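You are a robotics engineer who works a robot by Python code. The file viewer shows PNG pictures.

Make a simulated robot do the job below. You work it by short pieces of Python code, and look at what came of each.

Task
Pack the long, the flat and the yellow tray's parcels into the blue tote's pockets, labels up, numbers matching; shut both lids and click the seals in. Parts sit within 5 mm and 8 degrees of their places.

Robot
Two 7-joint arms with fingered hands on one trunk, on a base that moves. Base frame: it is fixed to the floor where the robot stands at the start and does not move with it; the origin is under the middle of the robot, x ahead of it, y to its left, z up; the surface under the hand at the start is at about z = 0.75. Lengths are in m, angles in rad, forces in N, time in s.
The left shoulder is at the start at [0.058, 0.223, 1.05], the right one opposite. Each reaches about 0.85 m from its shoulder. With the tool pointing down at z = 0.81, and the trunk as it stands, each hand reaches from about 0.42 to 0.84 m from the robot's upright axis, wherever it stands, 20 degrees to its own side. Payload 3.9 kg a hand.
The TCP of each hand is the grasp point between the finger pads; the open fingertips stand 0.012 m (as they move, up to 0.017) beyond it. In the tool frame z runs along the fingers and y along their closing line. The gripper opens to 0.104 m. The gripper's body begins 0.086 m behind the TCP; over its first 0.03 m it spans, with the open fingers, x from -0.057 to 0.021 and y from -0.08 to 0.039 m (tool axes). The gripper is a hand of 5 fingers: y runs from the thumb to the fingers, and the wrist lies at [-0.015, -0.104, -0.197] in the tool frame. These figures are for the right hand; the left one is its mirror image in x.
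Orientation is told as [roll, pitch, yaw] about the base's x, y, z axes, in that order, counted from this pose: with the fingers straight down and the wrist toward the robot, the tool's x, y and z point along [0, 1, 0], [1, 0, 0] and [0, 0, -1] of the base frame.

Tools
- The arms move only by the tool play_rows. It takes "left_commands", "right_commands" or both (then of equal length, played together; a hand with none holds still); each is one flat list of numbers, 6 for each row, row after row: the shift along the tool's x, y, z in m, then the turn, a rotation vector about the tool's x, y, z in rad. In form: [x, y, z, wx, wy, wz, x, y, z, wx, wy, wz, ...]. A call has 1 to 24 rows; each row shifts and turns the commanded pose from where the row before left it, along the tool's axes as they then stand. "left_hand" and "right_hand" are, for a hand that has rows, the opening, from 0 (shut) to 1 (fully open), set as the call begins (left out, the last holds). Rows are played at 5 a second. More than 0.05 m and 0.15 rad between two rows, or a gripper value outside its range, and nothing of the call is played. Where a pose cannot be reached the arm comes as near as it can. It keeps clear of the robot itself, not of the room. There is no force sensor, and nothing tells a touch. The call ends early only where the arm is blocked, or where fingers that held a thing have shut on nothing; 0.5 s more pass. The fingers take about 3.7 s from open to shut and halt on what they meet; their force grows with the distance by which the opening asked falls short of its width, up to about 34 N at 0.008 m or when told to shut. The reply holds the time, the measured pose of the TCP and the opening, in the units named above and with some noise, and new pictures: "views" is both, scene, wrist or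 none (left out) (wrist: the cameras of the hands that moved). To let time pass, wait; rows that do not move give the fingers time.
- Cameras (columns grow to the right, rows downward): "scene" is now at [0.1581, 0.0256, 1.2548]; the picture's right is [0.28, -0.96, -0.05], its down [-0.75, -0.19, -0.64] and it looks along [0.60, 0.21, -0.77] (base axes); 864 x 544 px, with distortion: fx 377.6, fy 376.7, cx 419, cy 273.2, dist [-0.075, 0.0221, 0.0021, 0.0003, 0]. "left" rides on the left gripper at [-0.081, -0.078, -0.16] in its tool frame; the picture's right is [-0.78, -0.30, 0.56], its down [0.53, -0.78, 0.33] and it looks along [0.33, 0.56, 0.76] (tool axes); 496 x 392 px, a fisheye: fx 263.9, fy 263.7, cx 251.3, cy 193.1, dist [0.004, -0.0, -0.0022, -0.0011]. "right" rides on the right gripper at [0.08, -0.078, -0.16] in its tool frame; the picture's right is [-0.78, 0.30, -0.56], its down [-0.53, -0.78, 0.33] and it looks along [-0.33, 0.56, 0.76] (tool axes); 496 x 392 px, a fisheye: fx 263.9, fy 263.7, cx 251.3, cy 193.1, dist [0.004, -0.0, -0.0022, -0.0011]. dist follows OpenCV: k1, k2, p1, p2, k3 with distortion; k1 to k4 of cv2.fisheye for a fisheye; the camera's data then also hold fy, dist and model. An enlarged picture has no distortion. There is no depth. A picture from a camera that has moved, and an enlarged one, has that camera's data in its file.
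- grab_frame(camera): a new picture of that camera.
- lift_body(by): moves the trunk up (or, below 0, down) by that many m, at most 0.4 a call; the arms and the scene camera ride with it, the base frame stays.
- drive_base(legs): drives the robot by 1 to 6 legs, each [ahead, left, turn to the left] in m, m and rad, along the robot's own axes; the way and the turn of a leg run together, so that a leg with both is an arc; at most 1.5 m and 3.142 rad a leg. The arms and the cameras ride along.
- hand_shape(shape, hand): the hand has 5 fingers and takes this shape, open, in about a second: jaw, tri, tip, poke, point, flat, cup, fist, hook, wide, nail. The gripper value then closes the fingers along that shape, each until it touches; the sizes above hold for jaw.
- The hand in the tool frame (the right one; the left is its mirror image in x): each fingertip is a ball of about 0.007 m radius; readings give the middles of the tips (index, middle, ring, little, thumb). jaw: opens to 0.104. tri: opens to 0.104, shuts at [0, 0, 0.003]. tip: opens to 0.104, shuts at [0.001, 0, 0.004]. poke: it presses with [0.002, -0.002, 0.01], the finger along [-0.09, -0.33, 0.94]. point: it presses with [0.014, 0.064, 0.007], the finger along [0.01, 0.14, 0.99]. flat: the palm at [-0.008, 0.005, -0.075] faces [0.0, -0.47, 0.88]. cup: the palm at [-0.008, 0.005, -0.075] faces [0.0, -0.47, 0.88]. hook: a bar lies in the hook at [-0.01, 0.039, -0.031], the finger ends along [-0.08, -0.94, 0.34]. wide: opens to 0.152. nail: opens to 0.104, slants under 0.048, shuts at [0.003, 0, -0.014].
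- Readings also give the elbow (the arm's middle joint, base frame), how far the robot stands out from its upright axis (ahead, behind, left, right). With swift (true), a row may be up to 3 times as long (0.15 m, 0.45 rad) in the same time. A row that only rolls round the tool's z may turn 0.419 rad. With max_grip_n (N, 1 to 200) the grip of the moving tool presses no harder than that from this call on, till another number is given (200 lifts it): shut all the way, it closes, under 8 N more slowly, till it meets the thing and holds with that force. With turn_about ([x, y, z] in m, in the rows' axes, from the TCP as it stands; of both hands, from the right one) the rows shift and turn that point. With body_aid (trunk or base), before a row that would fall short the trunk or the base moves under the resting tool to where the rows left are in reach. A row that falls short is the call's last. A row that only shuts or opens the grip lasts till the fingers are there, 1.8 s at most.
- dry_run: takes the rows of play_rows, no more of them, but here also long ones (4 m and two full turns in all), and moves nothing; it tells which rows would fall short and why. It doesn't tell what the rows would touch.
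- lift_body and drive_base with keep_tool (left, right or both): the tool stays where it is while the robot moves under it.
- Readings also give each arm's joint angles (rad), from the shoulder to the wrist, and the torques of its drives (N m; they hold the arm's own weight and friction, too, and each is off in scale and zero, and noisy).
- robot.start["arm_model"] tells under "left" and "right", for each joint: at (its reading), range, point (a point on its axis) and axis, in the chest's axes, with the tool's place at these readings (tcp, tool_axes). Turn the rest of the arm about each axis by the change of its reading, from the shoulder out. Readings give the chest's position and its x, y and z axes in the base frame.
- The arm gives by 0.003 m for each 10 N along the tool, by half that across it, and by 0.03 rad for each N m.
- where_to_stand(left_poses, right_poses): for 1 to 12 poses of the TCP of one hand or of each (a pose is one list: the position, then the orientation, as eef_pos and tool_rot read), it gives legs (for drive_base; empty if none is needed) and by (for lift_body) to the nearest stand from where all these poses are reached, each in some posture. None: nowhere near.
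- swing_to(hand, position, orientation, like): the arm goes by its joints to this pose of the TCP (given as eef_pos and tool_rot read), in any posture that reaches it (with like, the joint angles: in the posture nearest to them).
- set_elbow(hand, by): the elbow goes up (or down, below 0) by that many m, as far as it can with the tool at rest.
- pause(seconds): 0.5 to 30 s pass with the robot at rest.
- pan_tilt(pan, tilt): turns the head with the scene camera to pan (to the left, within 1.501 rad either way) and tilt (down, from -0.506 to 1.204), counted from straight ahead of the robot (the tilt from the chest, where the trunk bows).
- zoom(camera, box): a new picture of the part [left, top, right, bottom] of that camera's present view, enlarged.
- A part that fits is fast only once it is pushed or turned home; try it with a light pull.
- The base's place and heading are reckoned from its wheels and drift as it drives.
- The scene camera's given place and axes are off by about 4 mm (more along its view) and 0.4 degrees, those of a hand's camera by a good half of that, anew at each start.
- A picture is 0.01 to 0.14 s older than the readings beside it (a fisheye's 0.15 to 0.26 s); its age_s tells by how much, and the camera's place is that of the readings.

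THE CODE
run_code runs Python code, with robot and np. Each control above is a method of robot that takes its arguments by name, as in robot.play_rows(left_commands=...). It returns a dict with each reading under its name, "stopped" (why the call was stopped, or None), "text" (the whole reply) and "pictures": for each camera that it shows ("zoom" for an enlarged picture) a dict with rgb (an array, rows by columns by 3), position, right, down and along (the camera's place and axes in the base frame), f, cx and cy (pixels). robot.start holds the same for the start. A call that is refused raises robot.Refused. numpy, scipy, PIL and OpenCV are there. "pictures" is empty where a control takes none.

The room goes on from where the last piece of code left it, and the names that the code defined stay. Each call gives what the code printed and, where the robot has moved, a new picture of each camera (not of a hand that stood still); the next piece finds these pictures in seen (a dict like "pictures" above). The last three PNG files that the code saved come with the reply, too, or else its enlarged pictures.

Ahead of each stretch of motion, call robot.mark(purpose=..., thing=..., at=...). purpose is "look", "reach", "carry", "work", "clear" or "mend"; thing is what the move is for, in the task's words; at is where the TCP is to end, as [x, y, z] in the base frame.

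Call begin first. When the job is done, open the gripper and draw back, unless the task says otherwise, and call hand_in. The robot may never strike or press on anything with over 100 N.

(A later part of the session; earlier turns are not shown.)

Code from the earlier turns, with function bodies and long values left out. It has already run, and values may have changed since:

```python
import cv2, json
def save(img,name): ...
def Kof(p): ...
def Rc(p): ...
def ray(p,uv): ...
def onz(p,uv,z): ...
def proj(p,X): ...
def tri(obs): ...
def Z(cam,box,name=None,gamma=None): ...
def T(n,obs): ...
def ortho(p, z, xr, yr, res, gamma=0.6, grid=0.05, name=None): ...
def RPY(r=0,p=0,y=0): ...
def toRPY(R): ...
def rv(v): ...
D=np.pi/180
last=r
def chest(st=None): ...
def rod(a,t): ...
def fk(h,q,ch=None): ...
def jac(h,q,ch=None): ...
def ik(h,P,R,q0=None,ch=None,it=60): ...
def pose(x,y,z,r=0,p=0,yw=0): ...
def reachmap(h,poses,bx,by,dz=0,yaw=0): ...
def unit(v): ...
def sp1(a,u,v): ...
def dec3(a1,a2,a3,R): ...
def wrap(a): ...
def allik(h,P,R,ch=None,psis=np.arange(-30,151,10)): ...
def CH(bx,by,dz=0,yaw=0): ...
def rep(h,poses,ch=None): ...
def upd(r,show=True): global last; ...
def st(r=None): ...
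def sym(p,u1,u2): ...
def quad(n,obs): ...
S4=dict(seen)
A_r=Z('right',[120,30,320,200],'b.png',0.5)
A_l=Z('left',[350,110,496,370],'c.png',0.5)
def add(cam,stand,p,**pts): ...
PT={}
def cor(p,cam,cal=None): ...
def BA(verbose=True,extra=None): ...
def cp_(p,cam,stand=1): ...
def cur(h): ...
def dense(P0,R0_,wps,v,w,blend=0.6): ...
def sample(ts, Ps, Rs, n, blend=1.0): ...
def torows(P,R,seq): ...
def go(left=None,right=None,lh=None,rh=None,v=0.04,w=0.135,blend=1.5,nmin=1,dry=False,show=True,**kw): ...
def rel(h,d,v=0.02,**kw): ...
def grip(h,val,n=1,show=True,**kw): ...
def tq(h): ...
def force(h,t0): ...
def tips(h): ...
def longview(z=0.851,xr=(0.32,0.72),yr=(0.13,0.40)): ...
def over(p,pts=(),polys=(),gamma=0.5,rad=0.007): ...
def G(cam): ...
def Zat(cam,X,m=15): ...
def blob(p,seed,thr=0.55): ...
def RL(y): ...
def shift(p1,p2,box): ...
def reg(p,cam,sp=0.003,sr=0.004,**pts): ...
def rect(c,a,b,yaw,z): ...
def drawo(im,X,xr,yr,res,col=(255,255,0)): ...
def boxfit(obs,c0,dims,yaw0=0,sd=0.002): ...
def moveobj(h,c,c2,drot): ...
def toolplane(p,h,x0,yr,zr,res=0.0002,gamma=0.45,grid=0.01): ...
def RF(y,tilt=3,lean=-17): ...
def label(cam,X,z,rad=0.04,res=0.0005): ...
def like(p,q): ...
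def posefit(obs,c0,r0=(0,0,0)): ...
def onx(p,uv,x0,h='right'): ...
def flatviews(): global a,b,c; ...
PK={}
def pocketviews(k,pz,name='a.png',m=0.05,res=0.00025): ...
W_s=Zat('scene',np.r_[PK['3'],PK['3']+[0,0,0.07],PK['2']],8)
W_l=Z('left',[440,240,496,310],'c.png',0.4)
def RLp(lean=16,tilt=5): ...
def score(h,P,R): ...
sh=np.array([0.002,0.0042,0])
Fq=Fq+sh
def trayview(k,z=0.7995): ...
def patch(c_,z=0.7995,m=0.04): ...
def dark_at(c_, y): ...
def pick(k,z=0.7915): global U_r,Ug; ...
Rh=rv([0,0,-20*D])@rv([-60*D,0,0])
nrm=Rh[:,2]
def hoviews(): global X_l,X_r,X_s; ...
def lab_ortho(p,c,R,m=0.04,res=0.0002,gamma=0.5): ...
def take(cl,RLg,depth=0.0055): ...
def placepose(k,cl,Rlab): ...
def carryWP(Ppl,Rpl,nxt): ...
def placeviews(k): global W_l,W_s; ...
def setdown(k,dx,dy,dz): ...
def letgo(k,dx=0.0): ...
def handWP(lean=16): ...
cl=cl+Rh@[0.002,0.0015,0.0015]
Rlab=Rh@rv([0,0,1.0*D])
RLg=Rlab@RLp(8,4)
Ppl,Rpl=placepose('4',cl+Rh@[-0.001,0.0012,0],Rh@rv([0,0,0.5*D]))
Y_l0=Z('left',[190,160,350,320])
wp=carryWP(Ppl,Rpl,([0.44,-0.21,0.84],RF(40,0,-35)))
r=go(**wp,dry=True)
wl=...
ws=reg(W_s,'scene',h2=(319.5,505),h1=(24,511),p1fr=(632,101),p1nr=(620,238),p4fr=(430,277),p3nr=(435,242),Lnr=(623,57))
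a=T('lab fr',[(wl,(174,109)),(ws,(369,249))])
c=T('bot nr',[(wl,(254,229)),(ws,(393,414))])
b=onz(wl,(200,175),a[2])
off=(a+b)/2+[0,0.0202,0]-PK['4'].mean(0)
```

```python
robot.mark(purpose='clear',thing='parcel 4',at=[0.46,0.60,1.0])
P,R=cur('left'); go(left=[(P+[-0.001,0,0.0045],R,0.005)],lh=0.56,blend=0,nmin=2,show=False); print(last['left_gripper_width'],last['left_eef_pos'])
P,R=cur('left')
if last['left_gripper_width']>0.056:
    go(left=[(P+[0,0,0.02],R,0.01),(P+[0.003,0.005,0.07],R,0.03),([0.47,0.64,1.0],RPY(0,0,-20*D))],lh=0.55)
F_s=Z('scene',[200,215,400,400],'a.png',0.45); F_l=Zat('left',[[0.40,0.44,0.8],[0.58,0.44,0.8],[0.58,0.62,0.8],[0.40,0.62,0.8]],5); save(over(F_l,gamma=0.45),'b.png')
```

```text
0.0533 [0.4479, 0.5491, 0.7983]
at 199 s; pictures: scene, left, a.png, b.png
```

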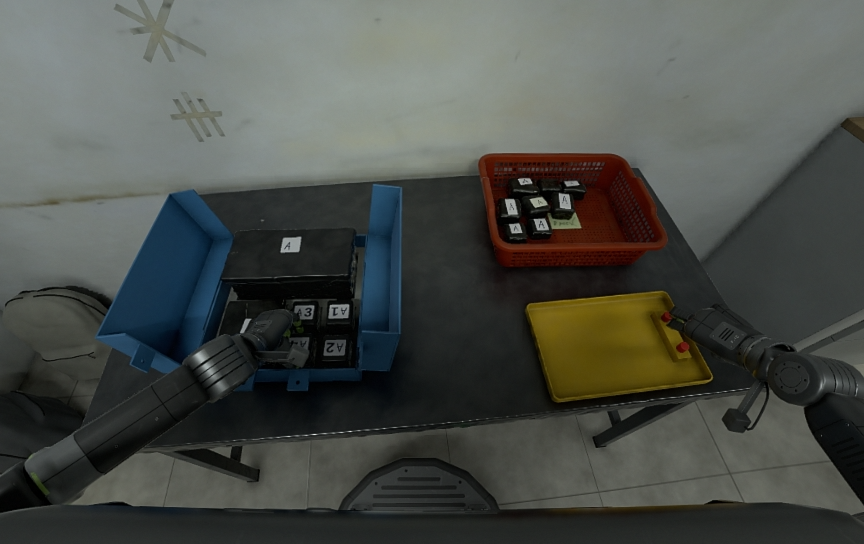

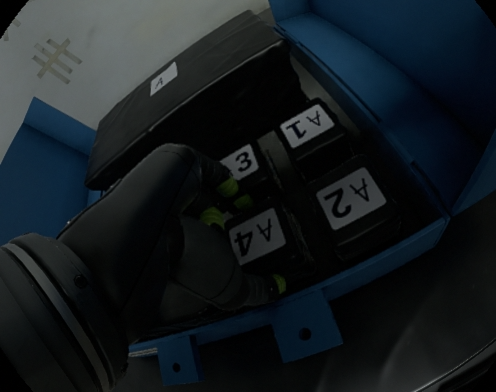

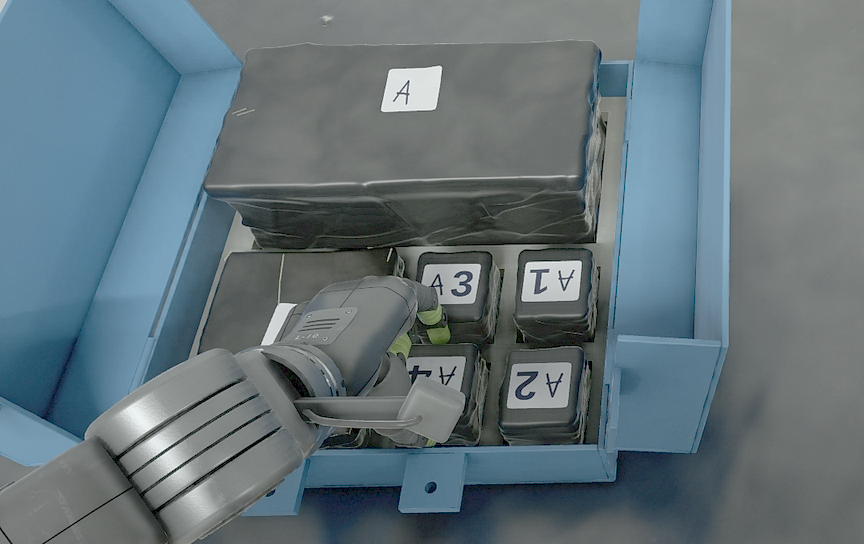

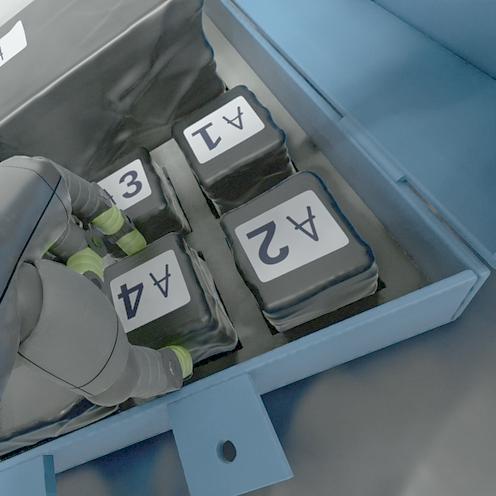

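```python
grip('left',0.58)
P,R=cur('left')
if last['left_gripper_width']>0.0555:
    go(left=[(P+[0,0,0.02],R,0.01),(P+[0.003,0.005,0.07],R,0.03),([0.47,0.64,1.0],RPY(0,0,-20*D))])
F_s=Z('scene',[200,215,400,400],'a.png',0.45); F_l=Zat('left',[[0.40,0.44,0.8],[0.58,0.44,0.8],[0.58,0.62,0.8],[0.40,0.62,0.8]],5); save(over(F_l,gamma=0.45),'b.png')
```

```text
t 199.7 stopped None base [0.081, 0.3131, 0.004] chest [0.0523, 0.3145, 1.2696]
l [0.4511 0.5486 0.8006] [-8.  -3.7  2.2] w 0.0648 tip q [ 0.01  0.87 -0.66  2.    0.13 -0.87  1.07] E [0.11 0.78 1.05]
r [ 0.4399 -0.21    0.8401] [-34.8   0.1  40. ] w 0.0698 tri q [-0.52  0.87  0.3   1.72  1.1  -0.53 -1.1 ] E [ 0.   -0.16  1.08]
["left joints allow a turn about the tool's z of: [0.698, -1.92]"]
[[ 0.0015  0.0355  0.0046]
 [ 0.009  -0.0024 -0.0589]
 [ 0.0247 -0.004  -0.0649]
 [ 0.0367 -0.0063 -0.0714]
 [ 0.     -0.0382  0.0028]]
t 202.2 stopped None base [0.081, 0.3131, 0.004] chest [0.0504, 0.316, 1.2698]
l [0.4648 0.6399 0.9963] [  0.1  -0.1 -20.1] w 0.0604 tip q [ 0.34  1.44 -0.54  2.18  1.1  -0.88  0.43] E [0.12 0.86 1.23]
r [ 0.4383 -0.2082  0.8408] [-34.9  -0.1  39.9] w 0.0698 tri q [-0.52  0.87  0.3   1.73  1.1  -0.53 -1.1 ] E [ 0.   -0.16  1.08]
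["left joints allow a turn about the tool's z of: [3.491, -2.269]"]
at 202 s; pictures: scene, left, a.png, b.png
```

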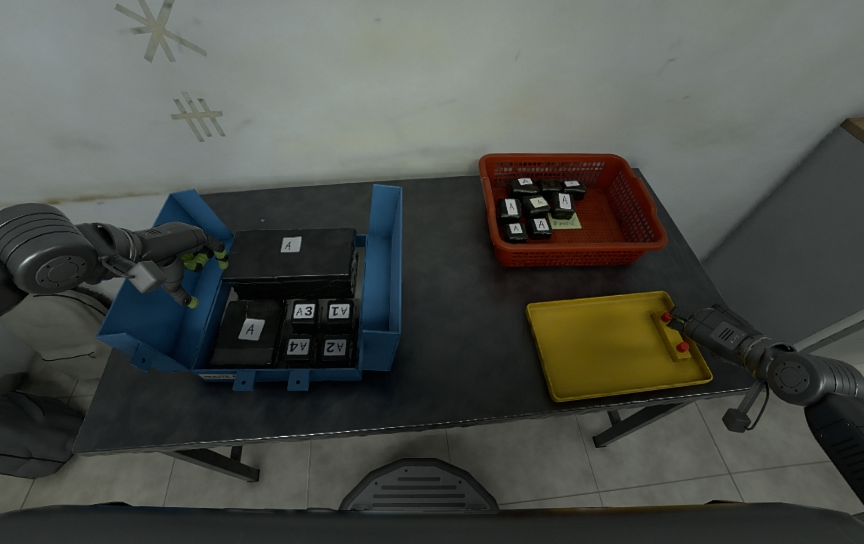

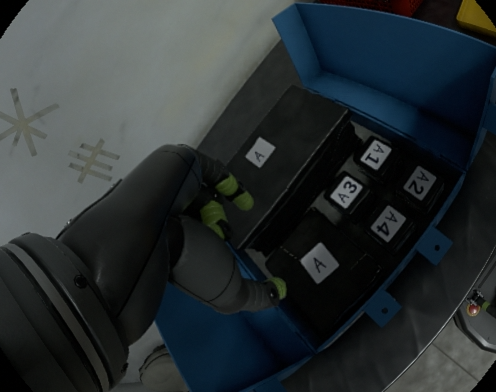

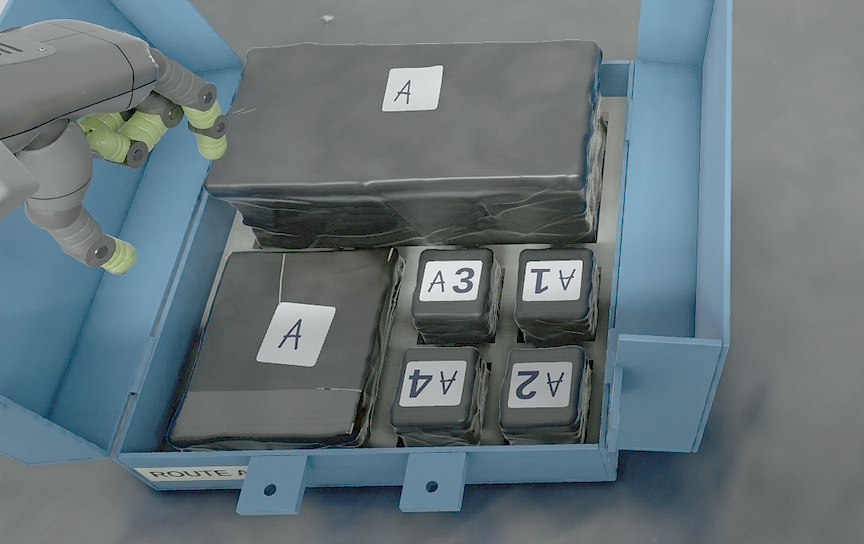

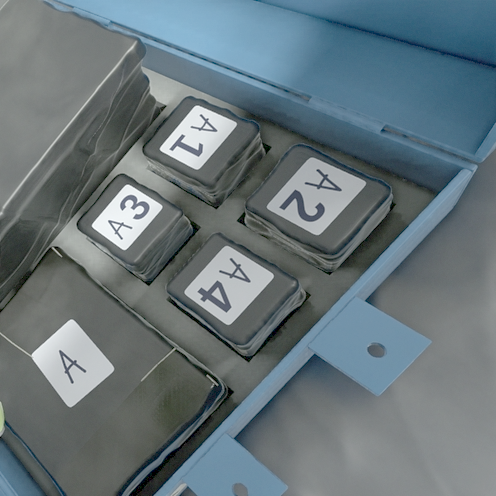

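```python
fs=reg(F_s,'scene',h1=(269.5,489.5),h2=(431,486),p1fr=(600,266),p1nr=(594,342),p3nr=(494,343),p4fr=(491,363),Lnr=(596,243),Lfr=(608,121),p1nl=(516,343))
fl=reg(F_l,'left',h2=(376,350),h1=(240,489),p4nr=(311,295),p4nl=(250,361),p2nl=(330,275),p2nr=(397,204),p2fl=(235,221),p1nl=(216,209),p1nr=(272,147),p3nr=(201,226),p3nl=(149,285),Fnr=(234,390),Lnr=(166,104))
hi=like(Z('scene',[275,290,365,375]),fs)
def labrect(p,c,z,rad=0.03,res=0.0002):
    im=ortho(p,z,(c[0]-rad,c[0]+rad),(c[1]-rad,c[1]+rad),res,gamma=1,grid=0).min(2); m=(im>0.62*np.percentile(im,90)).astype(np.uint8)
    cs,_=cv2.findContours(m,cv2.RETR_EXTERNAL,cv2.CHAIN_APPROX_NONE); (u,v),(w,h),a=cv2.minAreaRect(max(cs,key=cv2.contourArea))
    return np.array([rad-v*res,rad-u*res])*1000,np.sort([w*res*1000,h*res*1000]).round(1),round(-((a+45)%90-45),1)
for k in '1234': print(k,[labrect(p,PK[k].mean(0),0.801) for p in(hi,fl)])
xr4,yr4=(0.39,0.73),(0.42,0.75)
big=like(Z('left',[215,80,400,345]),fl)
Lq=np.array([PT[k] for k in('Lnl','Lfl','Lfr','Lnr')])
save(np.hstack([drawo(ortho(q,0.7905,(0.39,0.58),(0.58,0.74),0.0003,gamma=0.45,grid=0),Fq,(0.39,0.58),(0.58,0.74),0.0003) for q in(fs,big)]),'a.png')
save(np.vstack([drawo(ortho(q,0.854,(0.56,0.72),(0.44,0.74),0.0004,gamma=0.45,grid=0),Lq,(0.56,0.72),(0.44,0.74),0.0004) for q in(fs,big)]),'b.png')
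# lid geometry from earlier views
s4=dict(cor(S4['scene'],'scene')); s4['position']=s4['position']+sh
al=cor(A_l,'left'); al['position']=al['position']+sh; ar=cor(A_r,'right'); ar['position']=ar['position']+sh; sn=like(G('scene'),fs)
T('L near top corner',[(s4,(104,367)),(al,(261,380)),(sn,(97,336))]); T('L far top corner',[(s4,(190,168)),(al,(120,97)),(sn,(169,193))])
T('L near tip',[(s4,(146,362)),(al,(339,388))]); T('L far tip',[(s4,(223,162)),(al,(143,78)),(sn,(194,189))])
T('R near top corner',[(s4,(530,363)),(ar,(31,209)),(sn,(402,336))]); T('R near bot corner',[(ar,(27,330)),(fs,(698,452))])
print(PT['tnl'],PT['tfl'],PT['tfr'],PT['Rnt'],PT['hL'],PT['hR'],PT['h1'],PT['h2'])
```

```text
reg scene pre [ 1.3 -0.5] rms 1.67
reg left pre [2.2 0.7] rms 0.75
1 [(array([ 1.5224, -0.8836]), array([32.4, 40.5]), 1.3), (array([0.6442, 0.1336]), array([32.1, 40.3]), 1.4)]
2 [(array([-1.8471, -0.8882]), array([32.5, 40.4]), 1.2), (array([-2.0097,  0.213 ]), array([32.2, 40.2]), 1.1)]
3 [(array([ 2.6965, -0.3155]), array([32.4, 40.4]), 1.1), (array([1.7306, 0.2863]), array([32.2, 40.2]), 1.0)]
4 [(array([ 0.5339, -0.7696]), array([32.4, 40.4]), 0.9), (array([ 0.3858, -0.088 ]), array([32.2, 40.2]), 1.0)]
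L near top corner [0.39   0.8221 0.9536] [0.0005 0.0009 0.0006]
L far top corner [0.7112 0.8273 0.9574] [0.0019 0.0012 0.002 ]
L near tip [0.3919 0.767  0.9643] [0.0015 0.0015]
L far tip [0.7178 0.7741 0.961 ] [0.0019 0.002  0.0019]
R near top corner [0.3963 0.3421 0.952 ] [0.0011 0.0025 0.0035]
R near bot corner [0.3971 0.3676 0.8007] [0.0005 0.0005]
[0.3931 0.7374 0.8097] [0.717  0.7428 0.8087] [0.722  0.4351 0.8094] [0.3983 0.3993 0.962 ] [0.3679 0.7587 0.9135] [0.3743 0.4046 0.9128] [0.37   0.6329 0.8094] [0.372  0.5329 0.8096]
at 202 s; pictures: a.png, b.png
```

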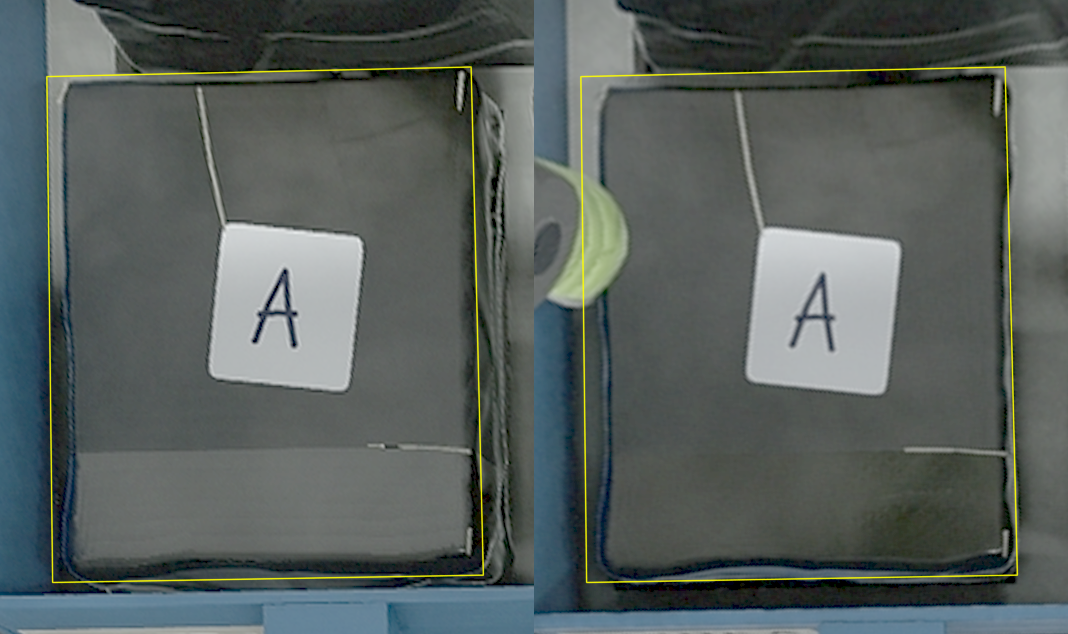

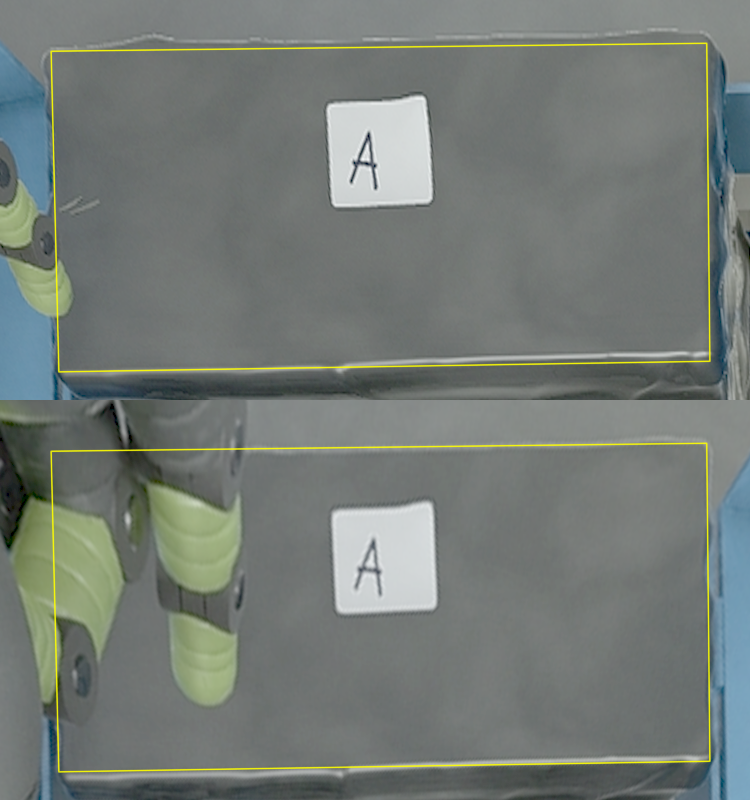

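```python
Rt=rv([0,0,1.0*D]); Ot=np.array([0.394,0.583,0.8105])
def lidpose(side,th,phi,u=0.08,a=0.142,b=0.0545,lean=15,back=0):
    s=1 if side=='L' else -1; t=th*D
    X=Ot+Rt@[u,s*(0.157-a*np.cos(t)+b*np.sin(t)),a*np.sin(t)+b*np.cos(t)]
    R=Rt@rv([phi*D,0,0])@RPY(0,0,-90*D)@rv([0,lean*D,0])
    return X-R@[0,0,0.0035+back],R
for lean in(10,25):
    print(lean); rep('left',[lidpose('L',th,ph,lean=lean) for th,ph in[(100,-5),(50,28),(2,60)]]+[lidpose('R',th,ph,lean=lean) for th,ph in[(100,5),(50,-25),(12,-50)]])
def arc(side,t0,t1,p0,p1,n=8,v=0.016,**k): return [(*lidpose(side,t,p,**k),v) for t,p in zip(np.linspace(t0,t1,n+1)[1:],np.linspace(p0,p1,n+1)[1:])]
go(left=[lidpose('L',100,-8,back=0.05,lean=20),lidpose('L',100,-8,lean=20)]+arc('L',100,2,-8,60,lean=20),dry=True);
```

```text
10
l [0.47 0.82 0.94] [ 10.  -5. -89.] d=0.56 | br-1 psi 30..120(10) best 90 mg0.57 w[ 2.2 -1.4 -2. ] Ez1.20| br1 psi 30..150(11) best 110 mg0.70 w[-0.6  1.3  1. ] Ez1.25
l [0.47 0.69 0.96] [ 10.  28. -89.] d=0.40 | br-1 psi 40..150(12) best 90 mg0.63 w[ 1.4 -1.2 -1.1] Ez1.22| br1 psi 40..150(12) best 90 mg0.63 w[-1.7  1.2  2.1] Ez1.22
l [0.47 0.6  0.87] [ 10.  60. -89.] d=0.43 | br-1 psi -20..130(16) best 100 mg0.53 w[ 1.  -1.5 -0.4] Ez1.19| br1 psi -20..130(13) best 90 mg0.35 w[-2.3  1.6  2.7] Ez1.16
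l [0.48 0.35 0.94] [ 10.   5. -89.] d=0.40 | br-1 psi -20..140(17) best 50 mg0.62 w[ 1.  -1.4 -0.6] Ez1.05| br1 psi -10..140(16) best 40 mg0.52 w[-2.2  1.5  2.5] Ez1.03
l [0.48 0.48 0.96] [ 10. -25. -89.] d=0.42 | br-1 psi 0..100(11) best 50 mg0.71 w[ 1.7 -1.2 -1.3] Ez1.04| br1 psi 0..120(13) best 50 mg0.71 w[-1.4  1.2  1.9] Ez1.04
l [0.47 0.56 0.9 ] [ 10. -50. -89.] d=0.54 | br-1 psi 0..140(12) best 60 mg0.51 w[ 2.4 -1.4 -1.9] Ez1.03| br1 psi 0..140(15) best 110 mg0.75 w[0.  1.3 0.7] Ez1.14
25
l [0.47 0.82 0.94] [ 25.  -5. -89.] d=0.53 | br-1 psi 20..120(11) best 80 mg0.69 w[ 2.1 -1.3 -2.1] Ez1.16| br1 psi 20..150(14) best 110 mg0.93 w[-0.5  1.1  0.8] Ez1.25
l [0.47 0.69 0.96] [ 25.  28. -89.] d=0.36 | br-1 psi 20..150(15) best 60 mg0.47 w[ 1.1 -1.5 -1.3] Ez1.09| br1 psi 20..150(15) best 60 mg0.47 w[-2.1  1.5  1.8] Ez1.09
l [0.47 0.6  0.87] [ 25.  60. -89.] d=0.39 | br-1 psi -20..130(16) best 100 mg0.56 w[ 0.7 -1.4 -0.4] Ez1.19| br1 psi -20..120(11) best 90 mg0.34 w[-2.5  1.5  2.6] Ez1.15
l [0.48 0.35 0.94] [ 25.   5. -89.] d=0.36 | br-1 psi -20..140(17) best 20 mg0.45 w[ 0.6 -1.6 -1. ] Ez0.97| br1 psi -10..130(13) best 50 mg0.45 w[-2.4  1.3  2.5] Ez1.04
l [0.47 0.48 0.96] [ 25. -25. -89.] d=0.38 | br-1 psi -20..150(15) best 20 mg0.55 w[ 1.4 -1.4 -1.4] Ez0.96| br1 psi -20..150(16) best 20 mg0.55 w[-1.8  1.4  1.7] Ez0.96
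l [0.47 0.56 0.9 ] [ 25. -50. -89.] d=0.51 | br-1 psi -10..130(12) best 50 mg0.62 w[ 2.2 -1.3 -2. ] Ez1.00| br1 psi -10..140(16) best 100 mg0.96 w[-0.   1.   0.6] Ez1.12
DRY 29 every row is in reach
left fingertips at the last pose, as now bent (base frame): [[0.473, 0.583, 0.837], [0.465, 0.559, 0.898], [0.477, 0.549, 0.907], [0.486, 0.541, 0.913], [0.473, 0.619, 0.903]]
at 202 s; pictures: scene
```

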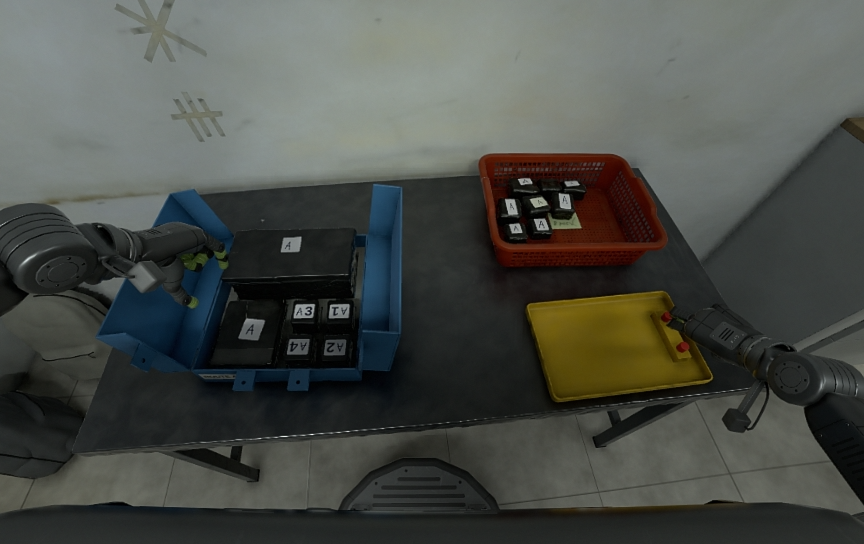

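```python
P1,R1=lidpose('L',100,-8,lean=20)
robot.mark(purpose='reach',thing='left lid',at=P1.tolist())
go(left=[(lidpose('L',100,-8,back=0.065,lean=20)[0]+[0,-0.02,0],R1),(*lidpose('L',100,-8,back=0.035,lean=20),0.025),(P1,R1,0.014)],lh=0.42)
a=Z('left',[170,130,400,360]); save(over(cor(a,'left'),tips('left')[[0,4]],[[Ot+Rt@[u,0.157+0.154*0.1736+0.0545*0.985,0.154*0.985-0.0545*0.1736] for u in(0,0.3)]],gamma=0.45),'a.png'); print(P1,tips('left')[[0,4]])
```

```text
t 206.3 stopped None base [0.0809, 0.3131, 0.004] chest [0.0507, 0.3166, 1.2701]
l [0.4677 0.8202 0.9452] [ 19.9  -7.6 -89.3] w 0.0444 tip q [ 0.53  1.4  -0.82  1.21  2.42 -1.25 -2.19] E [0.14 0.86 1.22]
r [ 0.4384 -0.2077  0.8411] [-34.9  -0.1  39.9] w 0.0698 tri q [-0.52  0.87  0.3   1.73  1.1  -0.53 -1.1 ] E [ 0.   -0.16  1.08]
["left joints allow a turn about the tool's z of: [1.396, -0.524]"]
[0.4687 0.8201 0.9441] [[0.4681 0.791  0.9447]
 [0.4685 0.8494 0.938 ]]
at 206 s; pictures: scene, left, a.png
```

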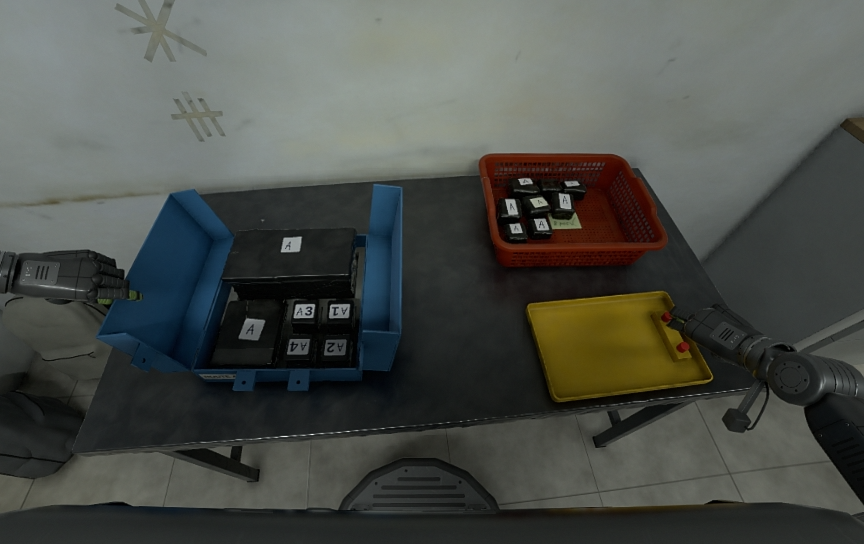

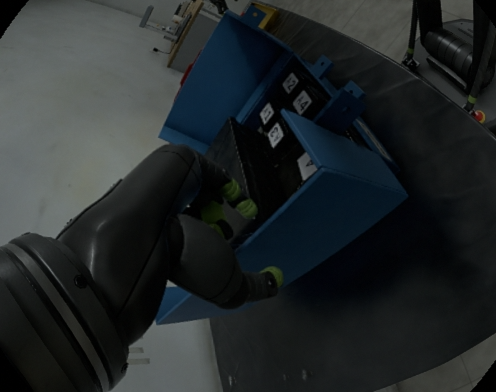

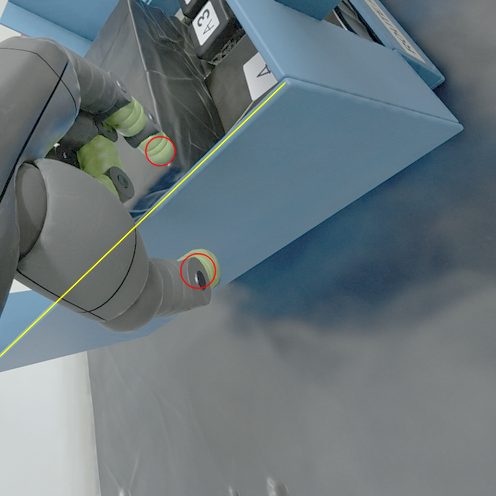

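```python
grip('left',0.125,show=False); print(last['left_gripper_width'])
robot.mark(purpose='work',thing='left lid',at=lidpose('L',0.5,60,lean=20)[0].tolist())
go(left=arc('L',100,0.5,-8,60,n=14,v=0.014,lean=20),blend=2.5); print(lidpose('L',0.5,60,lean=20)[0],tips('left')[[0,4]])
a=Z('scene',[170,200,420,410],'a.png',0.5); b=Z('left',[170,100,440,370],'b.png',0.5)
```

```text
0.0099
t 213.5 stopped None base [0.0809, 0.3131, 0.004] chest [0.0508, 0.3159, 1.2702]
l [0.4729 0.5962 0.8681] [ 19.3  60.  -89.1] w 0.0122 tip q [ 0.75  0.73 -1.26  1.89  0.52 -1.7  -0.73] E [0.27 0.74 1.09]
r [ 0.44   -0.2095  0.8392] [-34.7   0.   40. ] w 0.0698 tri q [-0.52  0.87  0.3   1.72  1.1  -0.53 -1.1 ] E [ 0.   -0.16  1.08]
["left joints allow a turn about the tool's z of: [2.269, -3.665]"]
[0.4726 0.597  0.8679] [[0.473  0.5928 0.8539]
 [0.4737 0.6062 0.8787]]
at 214 s; pictures: scene, left, a.png, b.png
```

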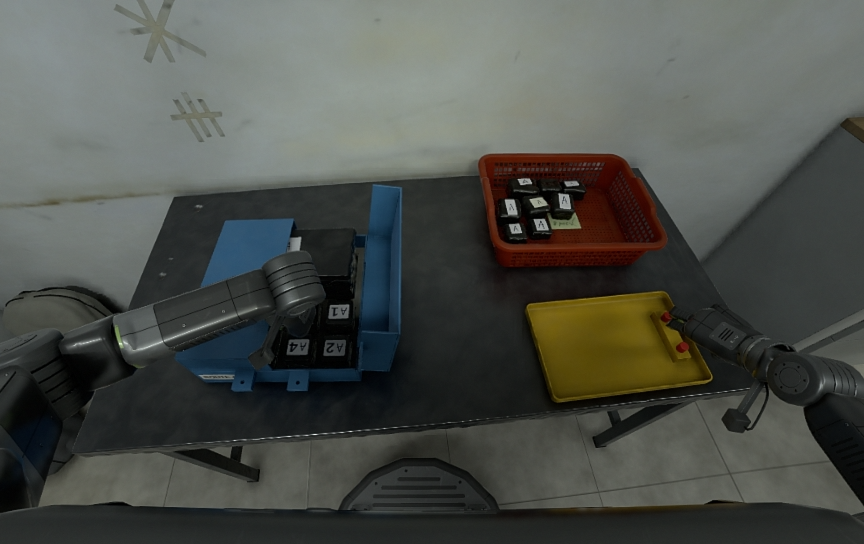

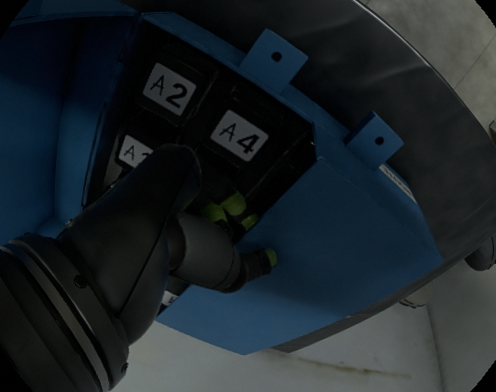

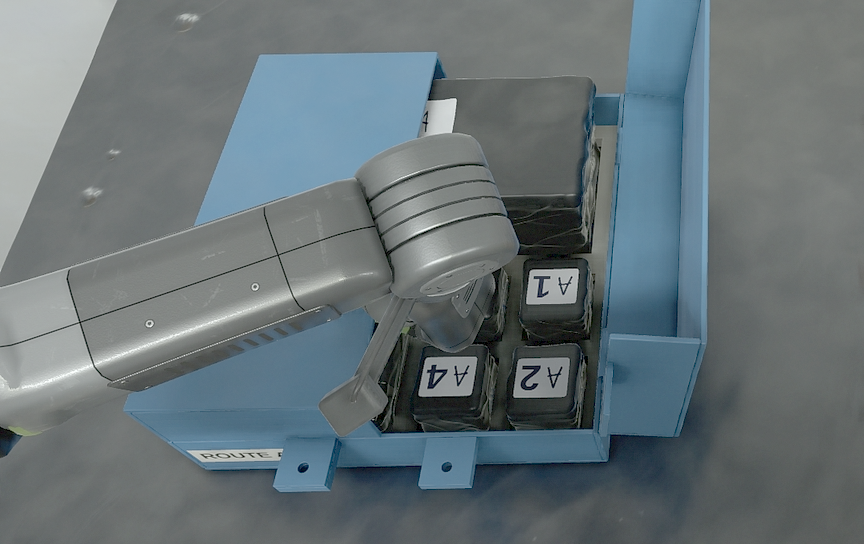

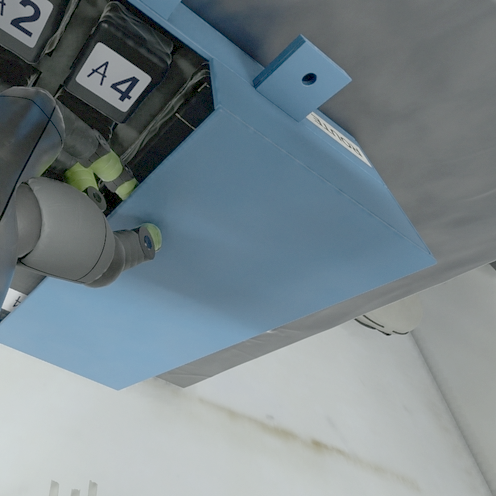

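```python
P,R=cur('left'); P1,R1=lidpose('R',100,8,lean=20)
robot.mark(purpose='clear',thing='left lid',at=(P+[0,-0.04,0]).tolist())
go(left=[(P+[0.001,-0.038,0],R,0.014)],lh=0.3,show=False)
robot.mark(purpose='reach',thing='right lid',at=P1.tolist())
wp=[([0.478,0.54,0.93],lidpose('L',0,42,lean=20)[1]),([0.478,0.44,1.015],lidpose('L',0,18,lean=20)[1]),(lidpose('R',100,8,back=0.065,lean=20)[0]+[0,0.015,0],R1),(*lidpose('R',100,8,back=0.035,lean=20),0.025),(P1,R1,0.014)]
r=go(left=wp+arc('R',100,12,8,-50,lean=20),dry=True)
if 'every row' in r['text']: go(left=wp,lh=0.42)
a=Z('left',[170,130,400,360]); save(over(cor(a,'left'),tips('left')[[0,4]],[[Ot+Rt@[u,-(0.157+0.154*0.1736+0.0545*0.985),0.154*0.985-0.0545*0.1736] for u in(0,0.3)]],gamma=0.45),'a.png'); print(P1,tips('left')[[0,4]])
```

```text
DRY 28 every row is in reach
left fingertips at the last pose, as now bent (base frame): [[0.475, 0.541, 0.91], [0.466, 0.597, 0.923], [0.477, 0.611, 0.929], [0.487, 0.618, 0.935], [0.475, 0.572, 0.875]]
t 218.0 stopped None base [0.0809, 0.3131, 0.004] chest [0.0509, 0.3154, 1.2702]
l [0.4763 0.349  0.9441] [ 19.9   8.  -89.2] w 0.0433 tip q [ 0.69  0.5  -0.95  2.02  0.85 -1.34 -0.56] E [0.29 0.68 1.05]
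r [ 0.44   -0.2096  0.8392] [-34.7   0.   40. ] w 0.0698 tri q [-0.52  0.87  0.3   1.72  1.1  -0.53 -1.1 ] E [ 0.   -0.16  1.08]
["left joints allow a turn about the tool's z of: [3.316, -2.094]"]
[0.4769 0.3486 0.9441] [[0.4779 0.3209 0.9365]
 [0.4775 0.3786 0.9456]]
at 218 s; pictures: scene, left, a.png
```

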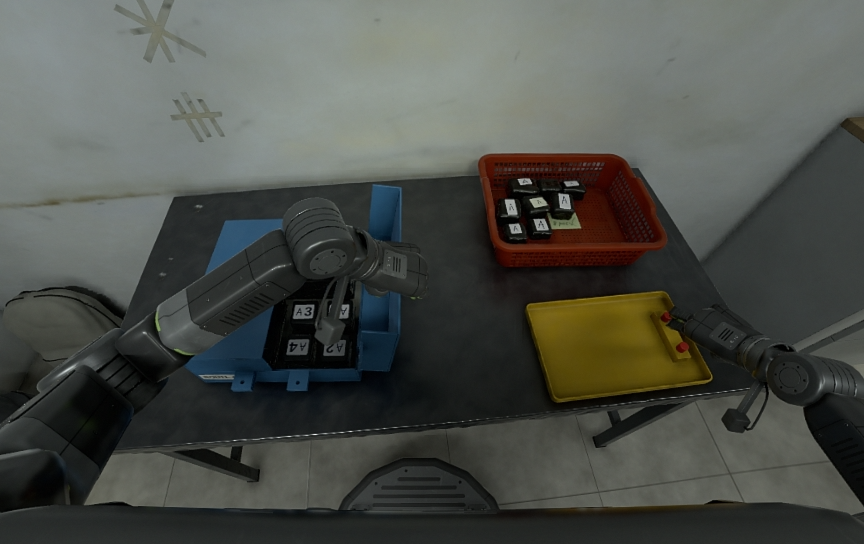

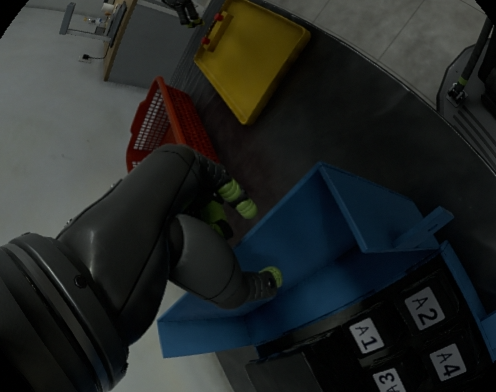

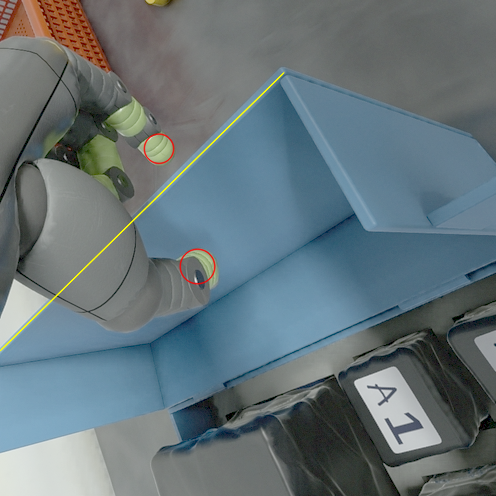

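```python
grip('left',0.125,show=False); print(last['left_gripper_width'])
Pe,Re=lidpose('R',11,-48,lean=20)
robot.mark(purpose='work',thing='right lid',at=Pe.tolist())
go(left=arc('R',100,11,8,-48,n=14,v=0.014,lean=20)+[(Pe+[0,0.032,0],Re,0.006)],blend=2); print(Pe,tips('left')[[0,4]])
a=Z('scene',[170,200,420,410],'a.png',0.5); b=Z('left',[170,60,470,360],'b.png',0.5)
```

```text
0.013
t 225.8 stopped None base [0.0809, 0.3131, 0.004] chest [0.0501, 0.3163, 1.2697]
l [0.4738 0.5922 0.893 ] [ 20.5 -48.  -89.2] w 0.0114 tip q [ 0.08  0.77 -0.18  1.27  2.38 -1.35 -2.07] E [0.13 0.76 1.04]
r [ 0.4402 -0.2087  0.842 ] [-34.7   0.   40. ] w 0.0698 tri q [-0.52  0.87  0.3   1.73  1.1  -0.53 -1.1 ] E [ 0.   -0.16  1.08]
["left joints allow a turn about the tool's z of: [1.396, -1.92]"]
[0.4732 0.5588 0.8933] [[0.4747 0.5799 0.9006]
 [0.4757 0.5991 0.8804]]
at 226 s; pictures: scene, left, a.png, b.png
```

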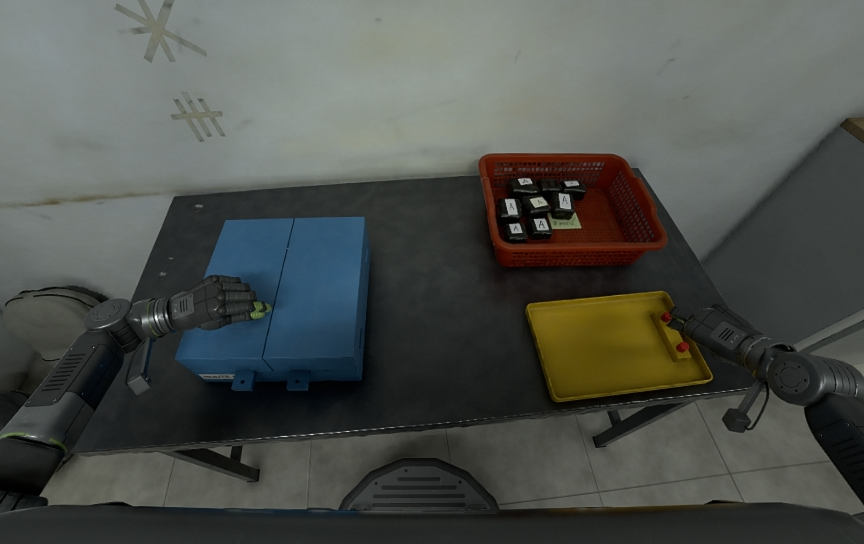

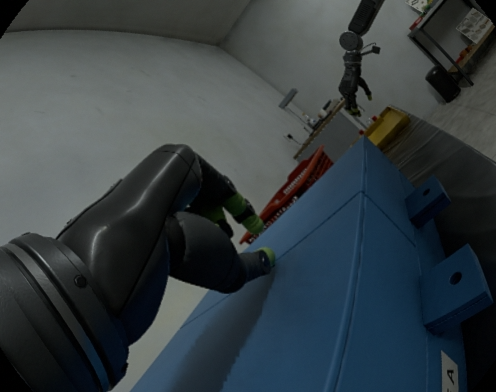

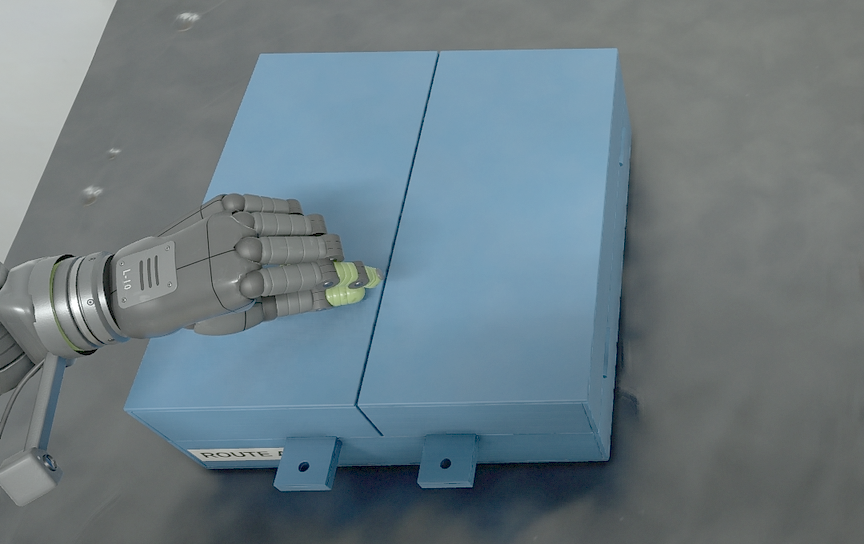

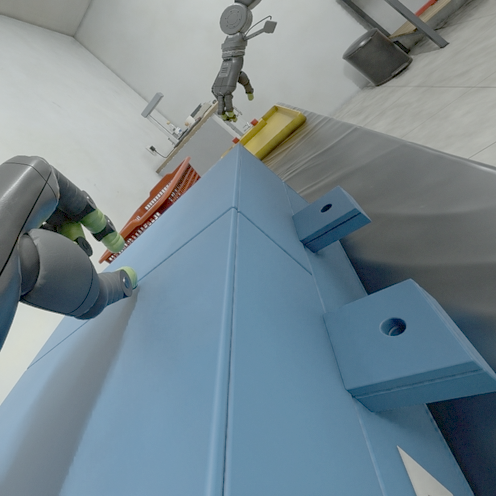

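```python
HT={'L':T('h1t',[(cor(a,'scene'),(303.5,466.5)),(cor(b,'left'),(393,326))]),'R':T('h2t',[(cor(a,'scene'),(445,463.5)),(cor(b,'left'),(326,207.5))])}
print(onz(cor(b,'left'),[(381,330),(406,322)],HT['L'][2]))
robot.mark(purpose='reach',thing='seal',at=[0.446,-0.217,0.785])
upd(robot.hand_shape(shape='tip',hand='right'),False); print(last['right_fingertips'])
Se_r=Z('right',[150,180,260,280],'a.png',0.5); Se_s=Z('scene',[640,295,730,365],'b.png',0.5); c=Z('left',[410,230,496,340],'c.png',0.5)
```

```text
h1t [0.3706 0.6335 0.8138] [0.0002 0.0002]
h2t [0.3722 0.5338 0.8139] [0. 0.]
[[0.3746 0.6336 0.8138]
 [0.3668 0.6335 0.8138]]
[[0.0012, 0.0575, 0.0026], [-0.0099, -0.0038, -0.043], [-0.0251, -0.0067, -0.0558], [-0.0358, -0.0076, -0.0617], [-0.0001, -0.059, 0.0007]]
at 227 s; pictures: scene, right, a.png, b.png, c.png
```

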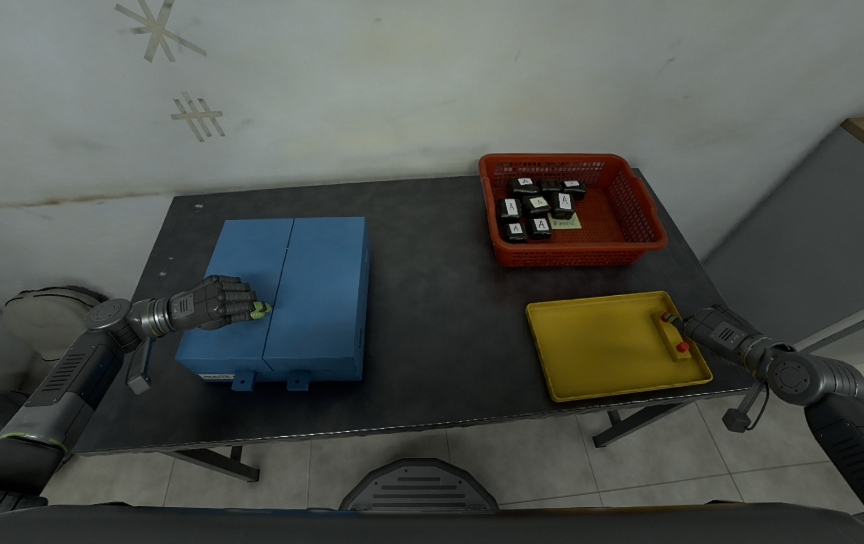

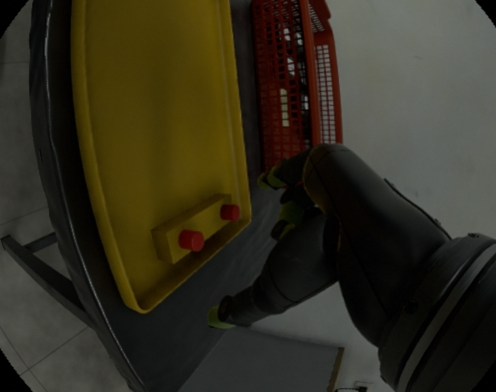

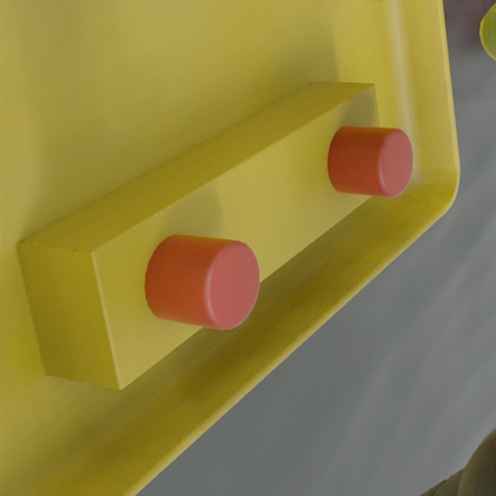

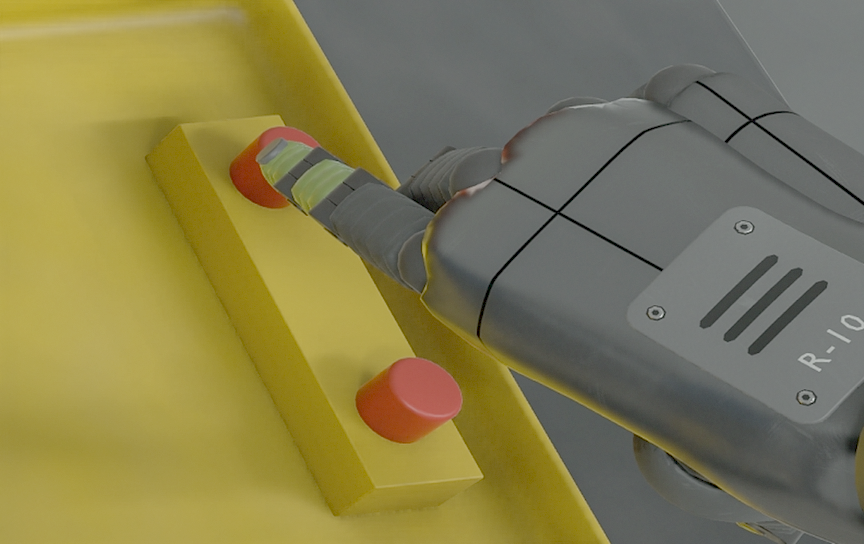

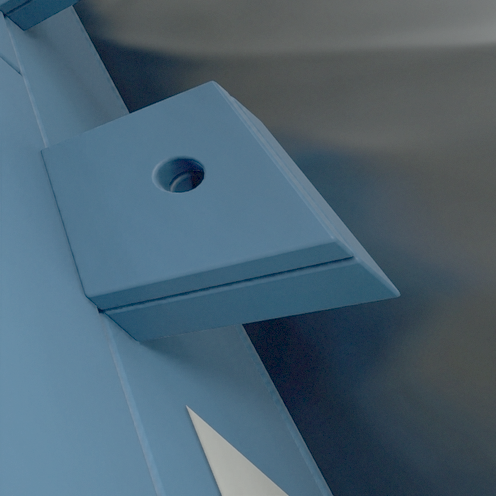

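```python
sr,ss=cor(Se_r,'right'),cor(Se_s,'scene')
sN=T('top',[(sr,(234,285)),(ss,(426,388))]); T('bnl',[(sr,(94,251)),(ss,(375,487))]); T('bnr',[(sr,(120,389)),(ss,(483,477))]); T('bfl',[(sr,(375,84)),(ss,(180,124))])
print('dia',np.linalg.norm(np.diff(onz(sr,[(238,240),(226,330)],sN[2]),axis=0)),'far',onz(sr,(398,162),sN[2]))
Rs=RF(40,0,-35); tipo=np.array([0.0005,-0.0005,0.0035])
Pg=sN-[0,0,0.0055]-Rs@tipo; print(Pg)
Pl,Rl=cur('left')
go(right=[(Pg+[0,0,0.02],Rs,0.006)],left=[(Pl+[0,0.06,0.03],Rl,0.012)],rh=0.4,lh=0.5)
def sealview(c,z):
    p=Z('right',[180,180,310,310]); xr=(c[0]-0.025,c[0]+0.025); yr=(c[1]-0.025,c[1]+0.025)
    circ=np.array([[c[0]+0.008*np.cos(t),c[1]+0.008*np.sin(t),z] for t in np.linspace(0,6.283,24)])
    save(over(cor(p,'right'),tips('right')[[0,4]],[circ]),'a.png')
    q=Zat('scene',[c],30); save(over(cor(q,'scene'),tips('right')[[0,4]],[circ]),'b.png'); return cor(p,'right'),cor(q,'scene')
sr2,ss2=sealview(sN,sN[2]); print(tips('right')[[0,4]])
```

```text
top [ 0.4481 -0.219   0.7879] [0.0008 0.0008]
bnl [ 0.4275 -0.2063  0.7715] [0.0007 0.0007]
bnr [ 0.4303 -0.2364  0.771 ] [0.0008 0.0008]
bfl [ 0.5358 -0.195   0.7729] [0.0009 0.0009]
dia 0.01833967556946662 far [ 0.5206 -0.213   0.7879]
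[ 0.4474 -0.2174  0.7856]
t 231.3 stopped None base [0.0809, 0.3131, 0.004] chest [0.0502, 0.3167, 1.2697]
l [0.473  0.6531 0.9233] [ 20.5 -48.  -89.2] w 0.0535 tip q [ 0.11  0.85 -0.12  1.18  2.42 -1.49 -2.04] E [0.13 0.78 1.05]
r [ 0.4484 -0.2171  0.804 ] [-35.4   0.3  40. ] w 0.042 tip q [-0.44  0.86  0.18  1.59  1.17 -0.45 -1.21] E [ 0.02 -0.16  1.07]
["left joints allow a turn about the tool's z of: [1.396, -1.92]", "right joints allow a turn about the tool's z of: [1.222, -4.014]"]
[[ 0.4702 -0.2017  0.8007]
 [ 0.4275 -0.236   0.8029]]
at 231 s; pictures: scene, right, left, a.png, b.png
```

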